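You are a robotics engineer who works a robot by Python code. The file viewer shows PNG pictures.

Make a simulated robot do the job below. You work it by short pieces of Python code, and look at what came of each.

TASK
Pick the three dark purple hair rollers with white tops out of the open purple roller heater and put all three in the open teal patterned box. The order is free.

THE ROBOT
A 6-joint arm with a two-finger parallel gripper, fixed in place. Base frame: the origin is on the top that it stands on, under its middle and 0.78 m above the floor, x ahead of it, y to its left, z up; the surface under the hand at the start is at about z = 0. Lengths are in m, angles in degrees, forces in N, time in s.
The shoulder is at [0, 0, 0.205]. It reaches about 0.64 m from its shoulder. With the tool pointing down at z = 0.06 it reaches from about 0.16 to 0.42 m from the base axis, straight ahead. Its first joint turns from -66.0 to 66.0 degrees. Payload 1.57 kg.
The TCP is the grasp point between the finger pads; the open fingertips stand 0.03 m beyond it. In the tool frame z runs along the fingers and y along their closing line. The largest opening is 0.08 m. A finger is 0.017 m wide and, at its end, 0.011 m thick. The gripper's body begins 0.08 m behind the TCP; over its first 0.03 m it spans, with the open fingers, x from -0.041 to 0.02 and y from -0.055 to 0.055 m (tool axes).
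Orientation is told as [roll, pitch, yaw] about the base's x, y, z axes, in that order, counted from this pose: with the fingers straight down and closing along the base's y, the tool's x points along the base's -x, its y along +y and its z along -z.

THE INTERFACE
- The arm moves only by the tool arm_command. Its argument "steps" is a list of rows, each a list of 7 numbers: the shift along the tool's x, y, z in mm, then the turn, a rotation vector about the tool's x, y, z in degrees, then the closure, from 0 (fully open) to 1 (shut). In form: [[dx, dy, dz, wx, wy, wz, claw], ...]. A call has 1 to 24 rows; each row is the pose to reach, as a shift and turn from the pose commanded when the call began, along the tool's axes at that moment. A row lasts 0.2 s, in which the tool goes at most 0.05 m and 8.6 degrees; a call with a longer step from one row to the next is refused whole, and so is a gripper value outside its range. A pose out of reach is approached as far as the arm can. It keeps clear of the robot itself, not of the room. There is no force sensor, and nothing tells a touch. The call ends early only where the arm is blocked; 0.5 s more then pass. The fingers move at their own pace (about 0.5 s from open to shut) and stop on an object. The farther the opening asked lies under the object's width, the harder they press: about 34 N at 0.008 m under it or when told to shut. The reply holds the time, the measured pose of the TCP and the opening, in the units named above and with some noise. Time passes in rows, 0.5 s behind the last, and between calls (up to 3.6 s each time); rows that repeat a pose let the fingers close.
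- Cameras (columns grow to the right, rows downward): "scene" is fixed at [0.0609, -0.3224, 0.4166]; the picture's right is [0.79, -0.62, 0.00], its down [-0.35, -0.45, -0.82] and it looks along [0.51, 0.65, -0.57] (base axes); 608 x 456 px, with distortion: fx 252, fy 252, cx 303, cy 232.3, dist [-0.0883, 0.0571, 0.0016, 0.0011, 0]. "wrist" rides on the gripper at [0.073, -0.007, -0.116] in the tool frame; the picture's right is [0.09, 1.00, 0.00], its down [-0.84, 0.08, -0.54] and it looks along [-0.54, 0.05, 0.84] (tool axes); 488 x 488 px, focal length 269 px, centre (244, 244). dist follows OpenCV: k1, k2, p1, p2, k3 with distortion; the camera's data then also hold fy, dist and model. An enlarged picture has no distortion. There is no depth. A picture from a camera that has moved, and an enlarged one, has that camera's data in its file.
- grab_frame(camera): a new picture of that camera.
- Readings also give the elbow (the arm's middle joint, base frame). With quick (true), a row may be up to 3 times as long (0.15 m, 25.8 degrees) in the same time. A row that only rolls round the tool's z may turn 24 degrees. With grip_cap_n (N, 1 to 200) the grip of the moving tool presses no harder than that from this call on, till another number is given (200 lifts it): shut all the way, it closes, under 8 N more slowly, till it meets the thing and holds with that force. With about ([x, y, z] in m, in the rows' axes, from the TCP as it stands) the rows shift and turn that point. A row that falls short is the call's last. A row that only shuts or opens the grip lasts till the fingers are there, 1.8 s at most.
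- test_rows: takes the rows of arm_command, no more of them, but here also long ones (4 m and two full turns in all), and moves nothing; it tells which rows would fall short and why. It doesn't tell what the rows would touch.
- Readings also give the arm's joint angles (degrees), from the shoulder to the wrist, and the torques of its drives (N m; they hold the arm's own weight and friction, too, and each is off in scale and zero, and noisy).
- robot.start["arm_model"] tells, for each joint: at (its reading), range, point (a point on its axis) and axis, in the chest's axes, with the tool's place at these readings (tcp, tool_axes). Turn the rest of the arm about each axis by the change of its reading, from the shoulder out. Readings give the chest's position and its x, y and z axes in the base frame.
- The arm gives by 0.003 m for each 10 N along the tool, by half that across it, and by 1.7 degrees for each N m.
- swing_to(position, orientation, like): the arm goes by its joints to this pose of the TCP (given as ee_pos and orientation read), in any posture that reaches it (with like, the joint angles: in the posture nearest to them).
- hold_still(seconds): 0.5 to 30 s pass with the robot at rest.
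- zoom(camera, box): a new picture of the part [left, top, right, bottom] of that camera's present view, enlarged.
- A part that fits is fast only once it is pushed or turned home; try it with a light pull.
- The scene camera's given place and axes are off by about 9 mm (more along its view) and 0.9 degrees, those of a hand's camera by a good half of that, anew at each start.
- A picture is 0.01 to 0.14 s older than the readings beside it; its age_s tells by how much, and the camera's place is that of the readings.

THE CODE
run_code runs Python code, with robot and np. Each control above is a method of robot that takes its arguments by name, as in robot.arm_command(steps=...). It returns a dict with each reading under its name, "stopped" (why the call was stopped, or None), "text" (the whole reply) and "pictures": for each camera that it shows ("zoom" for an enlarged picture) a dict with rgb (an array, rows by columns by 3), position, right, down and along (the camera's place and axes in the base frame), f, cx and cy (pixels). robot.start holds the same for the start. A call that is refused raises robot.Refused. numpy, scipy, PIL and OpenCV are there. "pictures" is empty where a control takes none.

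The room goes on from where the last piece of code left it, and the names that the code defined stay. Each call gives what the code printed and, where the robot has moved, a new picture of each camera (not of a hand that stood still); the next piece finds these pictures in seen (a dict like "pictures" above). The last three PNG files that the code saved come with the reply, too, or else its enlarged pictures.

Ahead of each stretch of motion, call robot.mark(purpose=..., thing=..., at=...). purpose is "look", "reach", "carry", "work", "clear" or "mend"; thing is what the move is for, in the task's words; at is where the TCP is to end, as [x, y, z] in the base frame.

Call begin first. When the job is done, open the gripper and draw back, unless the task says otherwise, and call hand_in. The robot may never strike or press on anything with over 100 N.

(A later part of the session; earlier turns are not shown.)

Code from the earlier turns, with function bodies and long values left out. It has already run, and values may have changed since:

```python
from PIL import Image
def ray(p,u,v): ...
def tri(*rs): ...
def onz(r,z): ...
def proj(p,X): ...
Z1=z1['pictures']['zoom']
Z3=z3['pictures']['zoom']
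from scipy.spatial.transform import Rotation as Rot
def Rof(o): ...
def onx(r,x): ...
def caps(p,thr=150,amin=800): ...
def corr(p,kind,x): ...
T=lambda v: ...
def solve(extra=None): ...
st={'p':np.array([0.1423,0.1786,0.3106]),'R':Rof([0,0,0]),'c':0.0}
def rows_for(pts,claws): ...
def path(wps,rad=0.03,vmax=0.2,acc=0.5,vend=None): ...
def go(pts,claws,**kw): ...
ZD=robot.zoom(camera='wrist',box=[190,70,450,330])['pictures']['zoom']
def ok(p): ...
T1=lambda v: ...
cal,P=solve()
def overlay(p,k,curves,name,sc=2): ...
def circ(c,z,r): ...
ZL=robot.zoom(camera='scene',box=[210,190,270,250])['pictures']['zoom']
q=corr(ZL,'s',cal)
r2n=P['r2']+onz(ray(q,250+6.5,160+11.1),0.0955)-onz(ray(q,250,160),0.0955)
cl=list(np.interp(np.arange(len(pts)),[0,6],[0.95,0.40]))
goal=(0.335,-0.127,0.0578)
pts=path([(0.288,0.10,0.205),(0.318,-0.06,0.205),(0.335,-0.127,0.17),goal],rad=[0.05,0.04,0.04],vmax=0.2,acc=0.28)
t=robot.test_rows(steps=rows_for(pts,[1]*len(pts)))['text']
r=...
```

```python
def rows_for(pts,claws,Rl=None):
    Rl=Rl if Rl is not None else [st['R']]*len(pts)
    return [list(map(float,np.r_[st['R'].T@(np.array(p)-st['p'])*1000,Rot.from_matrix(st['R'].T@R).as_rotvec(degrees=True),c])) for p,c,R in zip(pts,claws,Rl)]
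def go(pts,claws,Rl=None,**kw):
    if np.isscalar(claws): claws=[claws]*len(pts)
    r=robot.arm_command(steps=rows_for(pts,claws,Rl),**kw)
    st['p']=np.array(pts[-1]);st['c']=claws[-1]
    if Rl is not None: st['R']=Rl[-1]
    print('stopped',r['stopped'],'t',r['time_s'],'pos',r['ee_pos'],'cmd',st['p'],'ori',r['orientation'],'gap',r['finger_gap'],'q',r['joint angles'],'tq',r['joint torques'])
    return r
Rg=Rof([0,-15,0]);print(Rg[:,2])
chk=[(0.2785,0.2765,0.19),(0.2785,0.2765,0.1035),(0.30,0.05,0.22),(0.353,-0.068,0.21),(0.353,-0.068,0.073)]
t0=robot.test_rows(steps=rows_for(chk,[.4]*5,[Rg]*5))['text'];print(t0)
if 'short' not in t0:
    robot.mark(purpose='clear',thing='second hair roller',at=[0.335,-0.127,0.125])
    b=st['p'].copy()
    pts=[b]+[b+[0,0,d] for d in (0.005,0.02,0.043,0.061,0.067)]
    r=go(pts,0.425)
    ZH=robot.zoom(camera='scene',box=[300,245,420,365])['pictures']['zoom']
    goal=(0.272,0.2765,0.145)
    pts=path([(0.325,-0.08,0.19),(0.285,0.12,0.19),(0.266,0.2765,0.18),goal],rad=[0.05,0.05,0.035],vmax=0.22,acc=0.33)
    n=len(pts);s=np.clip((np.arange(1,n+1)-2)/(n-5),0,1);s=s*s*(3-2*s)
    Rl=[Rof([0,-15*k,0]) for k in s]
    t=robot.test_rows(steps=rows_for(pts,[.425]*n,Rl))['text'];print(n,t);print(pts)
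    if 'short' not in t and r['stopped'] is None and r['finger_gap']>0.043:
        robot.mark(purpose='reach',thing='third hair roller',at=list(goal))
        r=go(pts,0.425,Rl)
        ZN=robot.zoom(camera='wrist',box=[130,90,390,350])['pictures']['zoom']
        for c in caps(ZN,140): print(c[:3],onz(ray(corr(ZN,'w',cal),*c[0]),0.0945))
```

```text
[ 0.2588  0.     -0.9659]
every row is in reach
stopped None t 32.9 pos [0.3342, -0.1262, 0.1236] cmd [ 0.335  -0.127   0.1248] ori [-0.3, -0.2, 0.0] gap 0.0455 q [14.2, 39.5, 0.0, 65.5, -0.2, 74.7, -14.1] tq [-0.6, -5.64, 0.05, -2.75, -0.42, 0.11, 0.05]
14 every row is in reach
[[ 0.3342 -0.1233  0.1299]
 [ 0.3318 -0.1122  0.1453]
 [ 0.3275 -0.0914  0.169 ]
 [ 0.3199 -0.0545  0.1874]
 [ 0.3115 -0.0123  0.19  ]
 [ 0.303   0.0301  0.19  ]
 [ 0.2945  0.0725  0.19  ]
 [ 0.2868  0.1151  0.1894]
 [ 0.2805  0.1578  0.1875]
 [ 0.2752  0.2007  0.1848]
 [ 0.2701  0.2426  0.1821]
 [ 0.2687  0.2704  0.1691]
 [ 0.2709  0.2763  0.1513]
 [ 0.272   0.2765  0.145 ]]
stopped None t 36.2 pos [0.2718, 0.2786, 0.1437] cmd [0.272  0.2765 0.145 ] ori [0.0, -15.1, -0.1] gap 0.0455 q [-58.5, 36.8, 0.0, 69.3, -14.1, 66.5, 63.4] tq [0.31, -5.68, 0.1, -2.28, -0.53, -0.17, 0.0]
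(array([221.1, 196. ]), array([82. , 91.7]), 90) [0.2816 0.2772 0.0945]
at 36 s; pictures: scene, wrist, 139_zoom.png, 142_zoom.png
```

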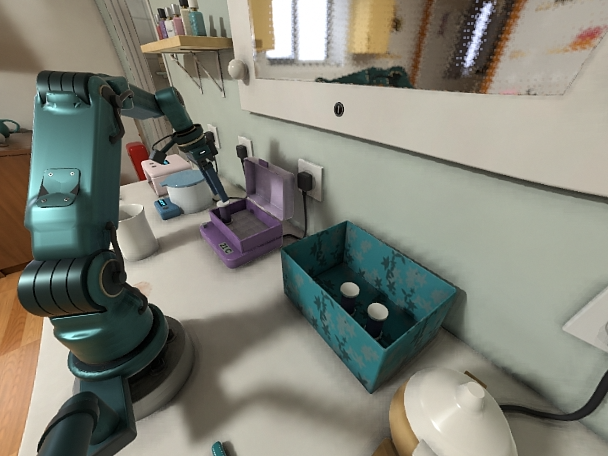

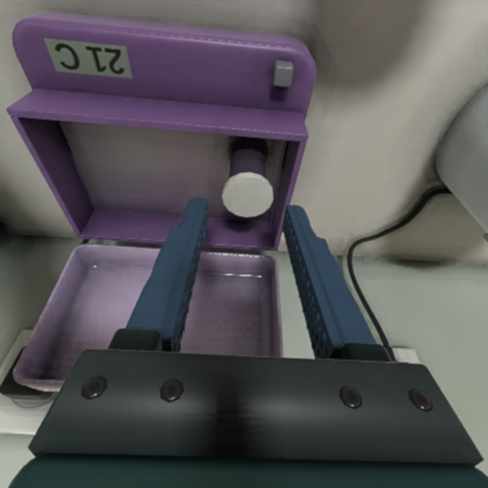

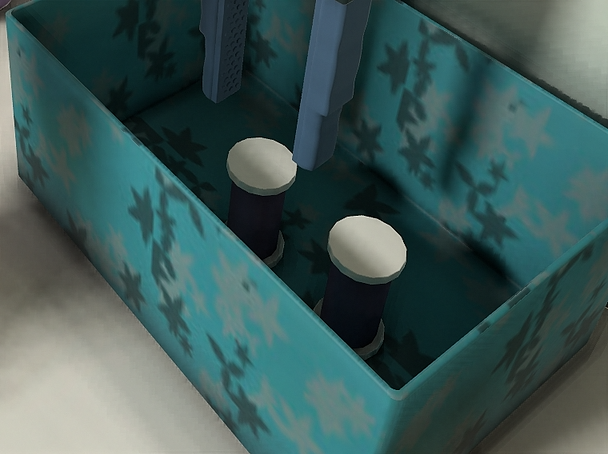

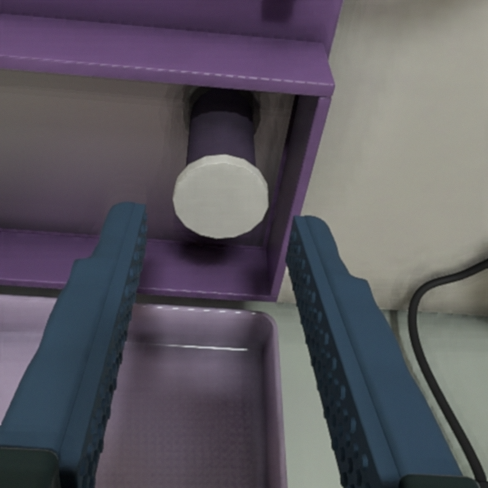

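```python
goal=(0.2787,0.2760,0.1043)
robot.mark(purpose='reach',thing='third hair roller',at=list(goal))
pts=path([goal],vmax=0.1,acc=0.3);pts=np.vstack([pts,pts[-1:],pts[-1:]])
r=go(pts,[0.425]*(len(pts)-1)+[1.0],grip_cap_n=28);rg3=r
ZF=robot.zoom(camera='wrist',box=[150,130,370,350])['pictures']['zoom']
if r['stopped'] is None and 0.028<r['finger_gap']<0.036:
    up=(0.2787,0.266,0.175)
    robot.mark(purpose='carry',thing='third hair roller',at=list(up))
    r=go(path([(0.2787,0.276,0.135),up],vmax=0.11,acc=0.25),1.0)
    ZH=robot.zoom(camera='scene',box=[180,155,280,255])['pictures']['zoom']
    ZI=robot.zoom(camera='wrist',box=[150,130,370,350])['pictures']['zoom']
```

```text
stopped None t 38.4 pos [0.2784, 0.2769, 0.104] cmd [0.2787 0.276  0.1043] ori [0.0, -15.2, -0.1] gap 0.0328 q [-57.5, 40.0, 0.0, 75.7, -15.2, 57.0, 65.0] tq [-0.12, -5.77, -0.04, -2.76, -0.53, 0.03, 0.06]
stopped None t 40.2 pos [0.2791, 0.266, 0.1749] cmd [0.2787 0.266  0.175 ] ori [0.0, -15.3, -0.1] gap 0.0328 q [-56.5, 35.1, 0.0, 63.4, -13.1, 73.5, 59.4] tq [0.3, -5.55, 0.05, -2.97, -0.59, -0.05, -0.04]
at 40 s; pictures: scene, wrist, 145_zoom.png, 147_zoom.png, 148_zoom.png
```

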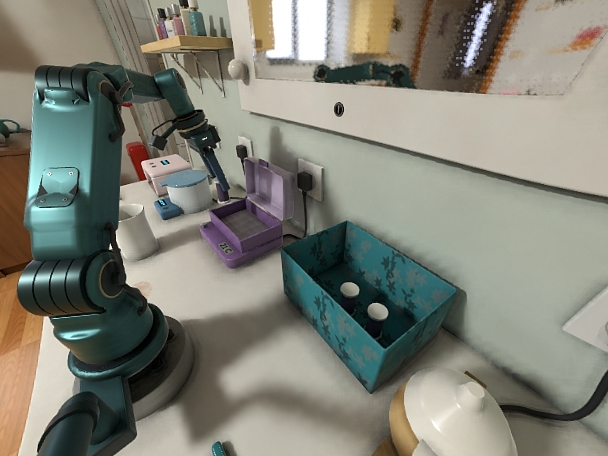

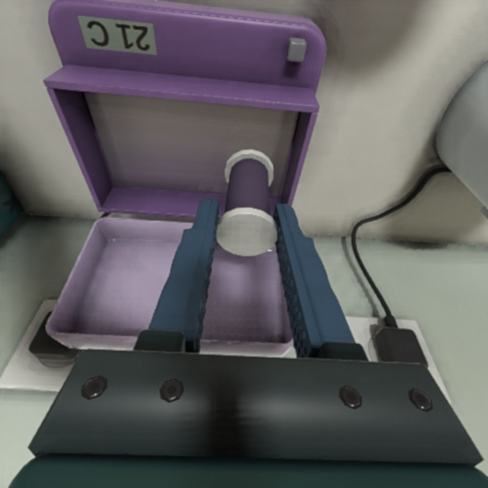

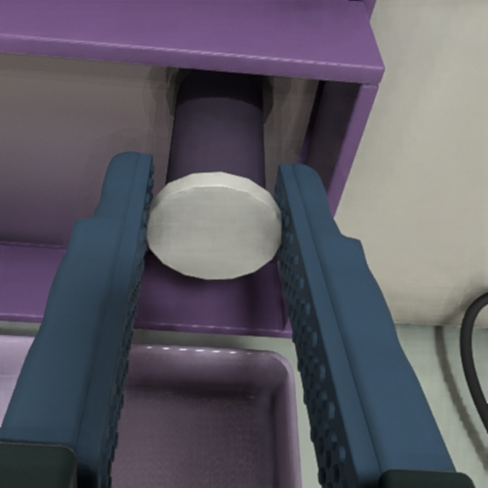

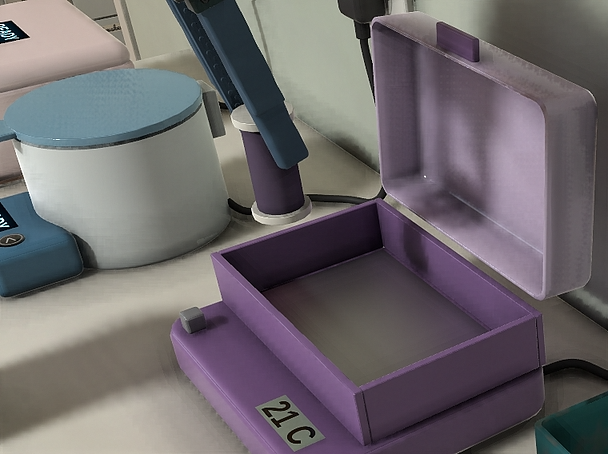

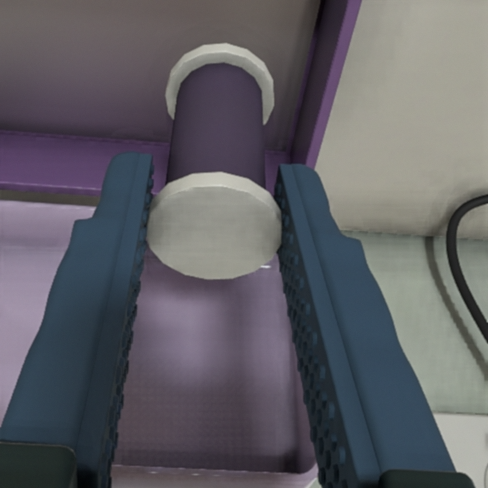

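```python
goal=(0.345,-0.068,0.0728)
pts=path([(0.29,0.11,0.22),(0.325,-0.02,0.222),(0.345,-0.068,0.205),goal],rad=[0.05,0.03,0.03],vmax=0.19,acc=0.27)
t=robot.test_rows(steps=rows_for(pts,[1]*len(pts)))['text'];print(len(pts),t);print(pts)
if 'short' not in t:
    robot.mark(purpose='carry',thing='third hair roller',at=list(goal))
    r=go(pts,1.0)
    ZH=robot.zoom(camera='scene',box=[285,230,405,350])['pictures']['zoom']
    ZI=robot.zoom(camera='wrist',box=[150,130,370,350])['pictures']['zoom']
```

```text
17 every row is in reach
[[ 0.279   0.2614  0.1763]
 [ 0.28    0.2476  0.1803]
 [ 0.2817  0.2245  0.187 ]
 [ 0.284   0.1926  0.1962]
 [ 0.2865  0.1583  0.2061]
 [ 0.2902  0.1236  0.2144]
 [ 0.2965  0.0887  0.2193]
 [ 0.3051  0.0539  0.2209]
 [ 0.3144  0.0193  0.2214]
 [ 0.3243 -0.0151  0.2203]
 [ 0.3365 -0.0476  0.212 ]
 [ 0.3447 -0.0672  0.1851]
 [ 0.345  -0.068   0.1493]
 [ 0.345  -0.068   0.116 ]
 [ 0.345  -0.068   0.092 ]
 [ 0.345  -0.068   0.0776]
 [ 0.345  -0.068   0.0728]]
stopped None t 44.1 pos [0.3466, -0.0682, 0.0728] cmd [ 0.345  -0.068   0.0728] ori [0.0, -15.3, -0.2] gap 0.0328 q [5.4, 30.2, 0.0, 100.5, 2.5, 34.2, -7.3] tq [-0.5, -5.63, 0.02, -1.84, -0.36, -0.25, 0.05]
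at 44 s; pictures: scene, wrist, 152_zoom.png, 153_zoom.png
```

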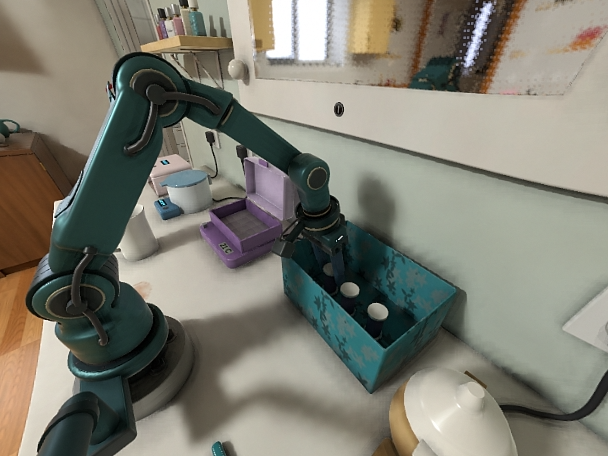

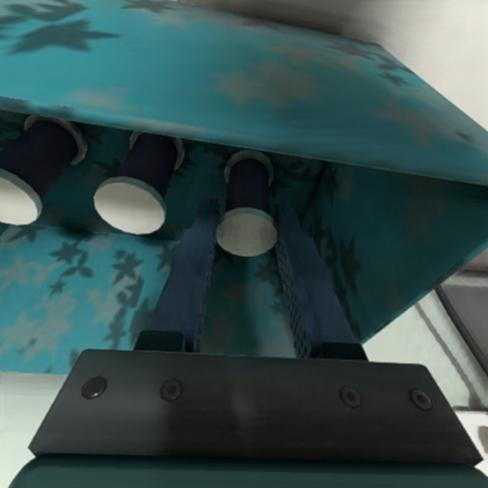

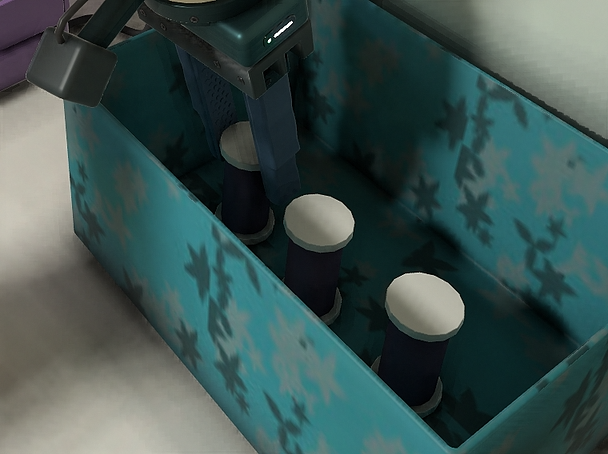

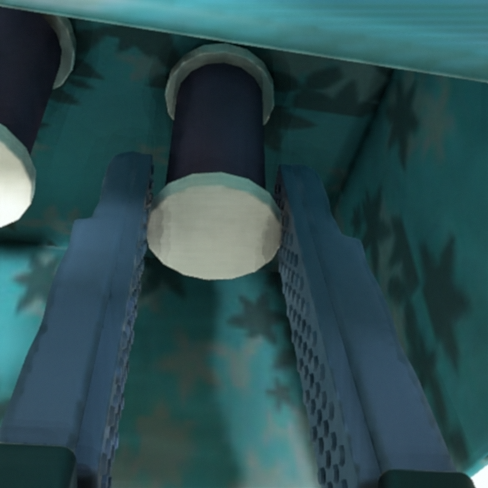

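```python
goal=(0.30,-0.068,0.25)
b=st['p'].copy()
pts=np.vstack([b,path([(0.34,-0.068,0.15),goal],rad=0.04,vmax=0.2,acc=0.35)])
cl=[float(np.interp(p[2],[0.17,0.24],[0.425,0])) for p in pts]
t=robot.test_rows(steps=rows_for(pts,cl))['text'];print(t)
if 'short' not in t:
    robot.mark(purpose='clear',thing='third hair roller',at=list(goal))
    r=go(pts,cl)
    ZH=robot.zoom(camera='scene',box=[265,200,475,410])['pictures']['zoom']
    ZM=robot.zoom(camera='scene',box=[185,150,315,280])['pictures']['zoom']
    Image.fromarray(np.vstack([np.hstack([Z1['rgb'],ZM['rgb']]),np.hstack([Z3['rgb'],ZH['rgb']])])).save('cmp.png')
```

```text
every row is in reach
stopped None t 46.6 pos [0.301, -0.0676, 0.248] cmd [ 0.3   -0.068  0.25 ] ori [0.2, -15.0, -0.1] gap 0.0797 q [6.5, 8.9, 0.0, 79.0, 1.9, 77.2, -6.6] tq [-0.29, -4.11, 0.04, -2.95, -0.42, -0.13, 0.07]
at 47 s; pictures: scene, wrist, cmp.png
```

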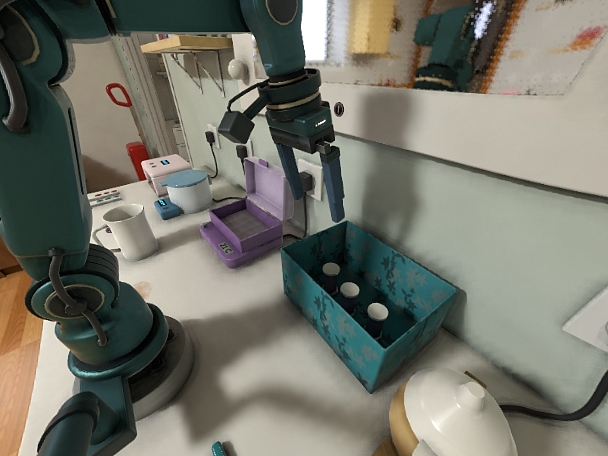

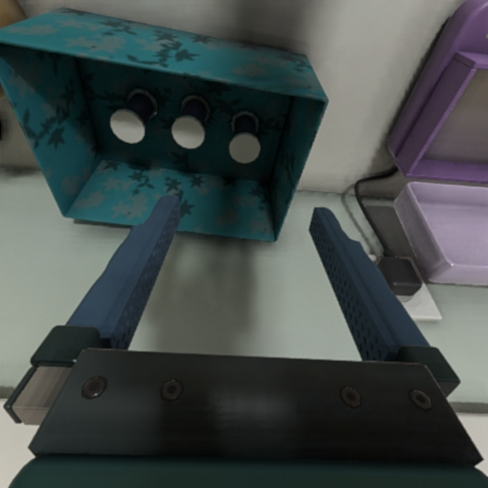

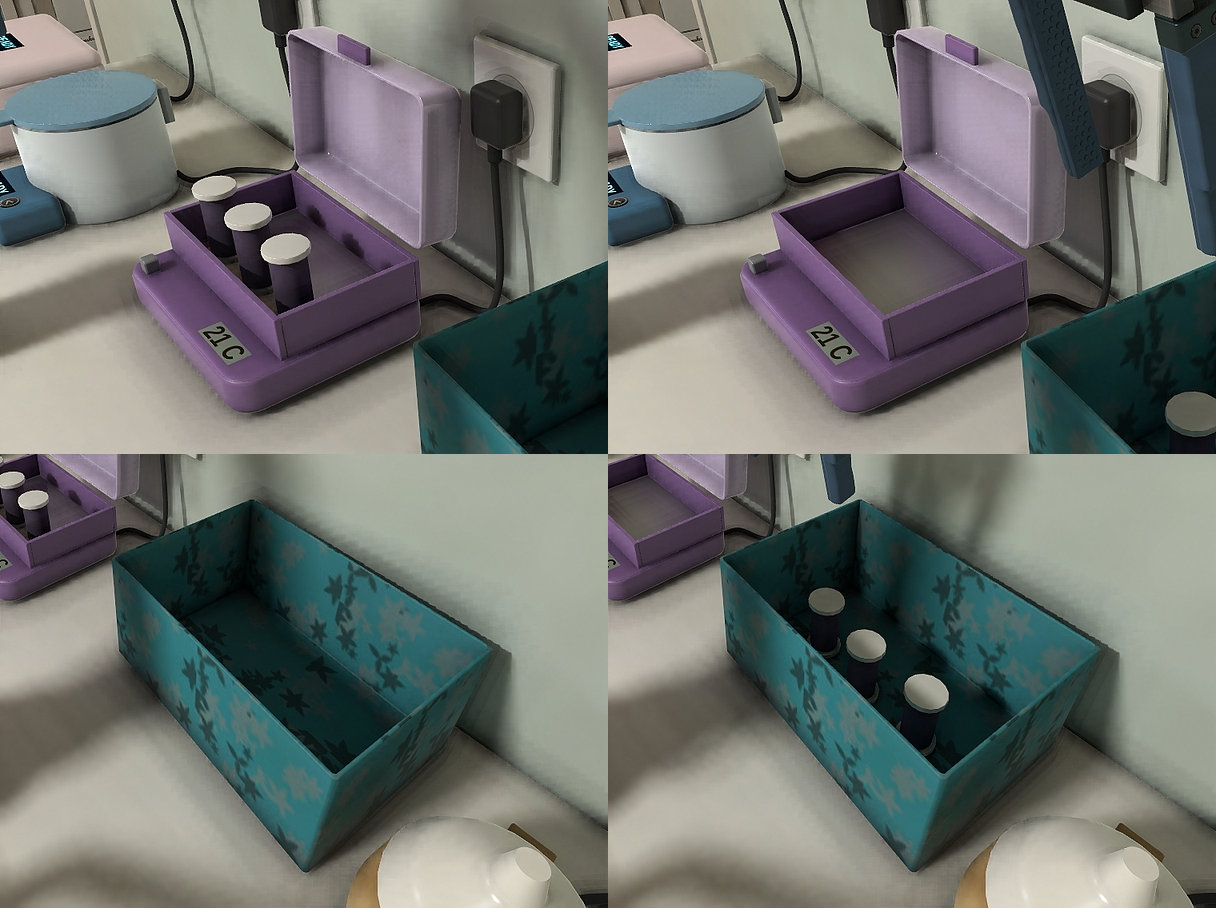

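Request:
hand_in()

```text
Handed in.
```

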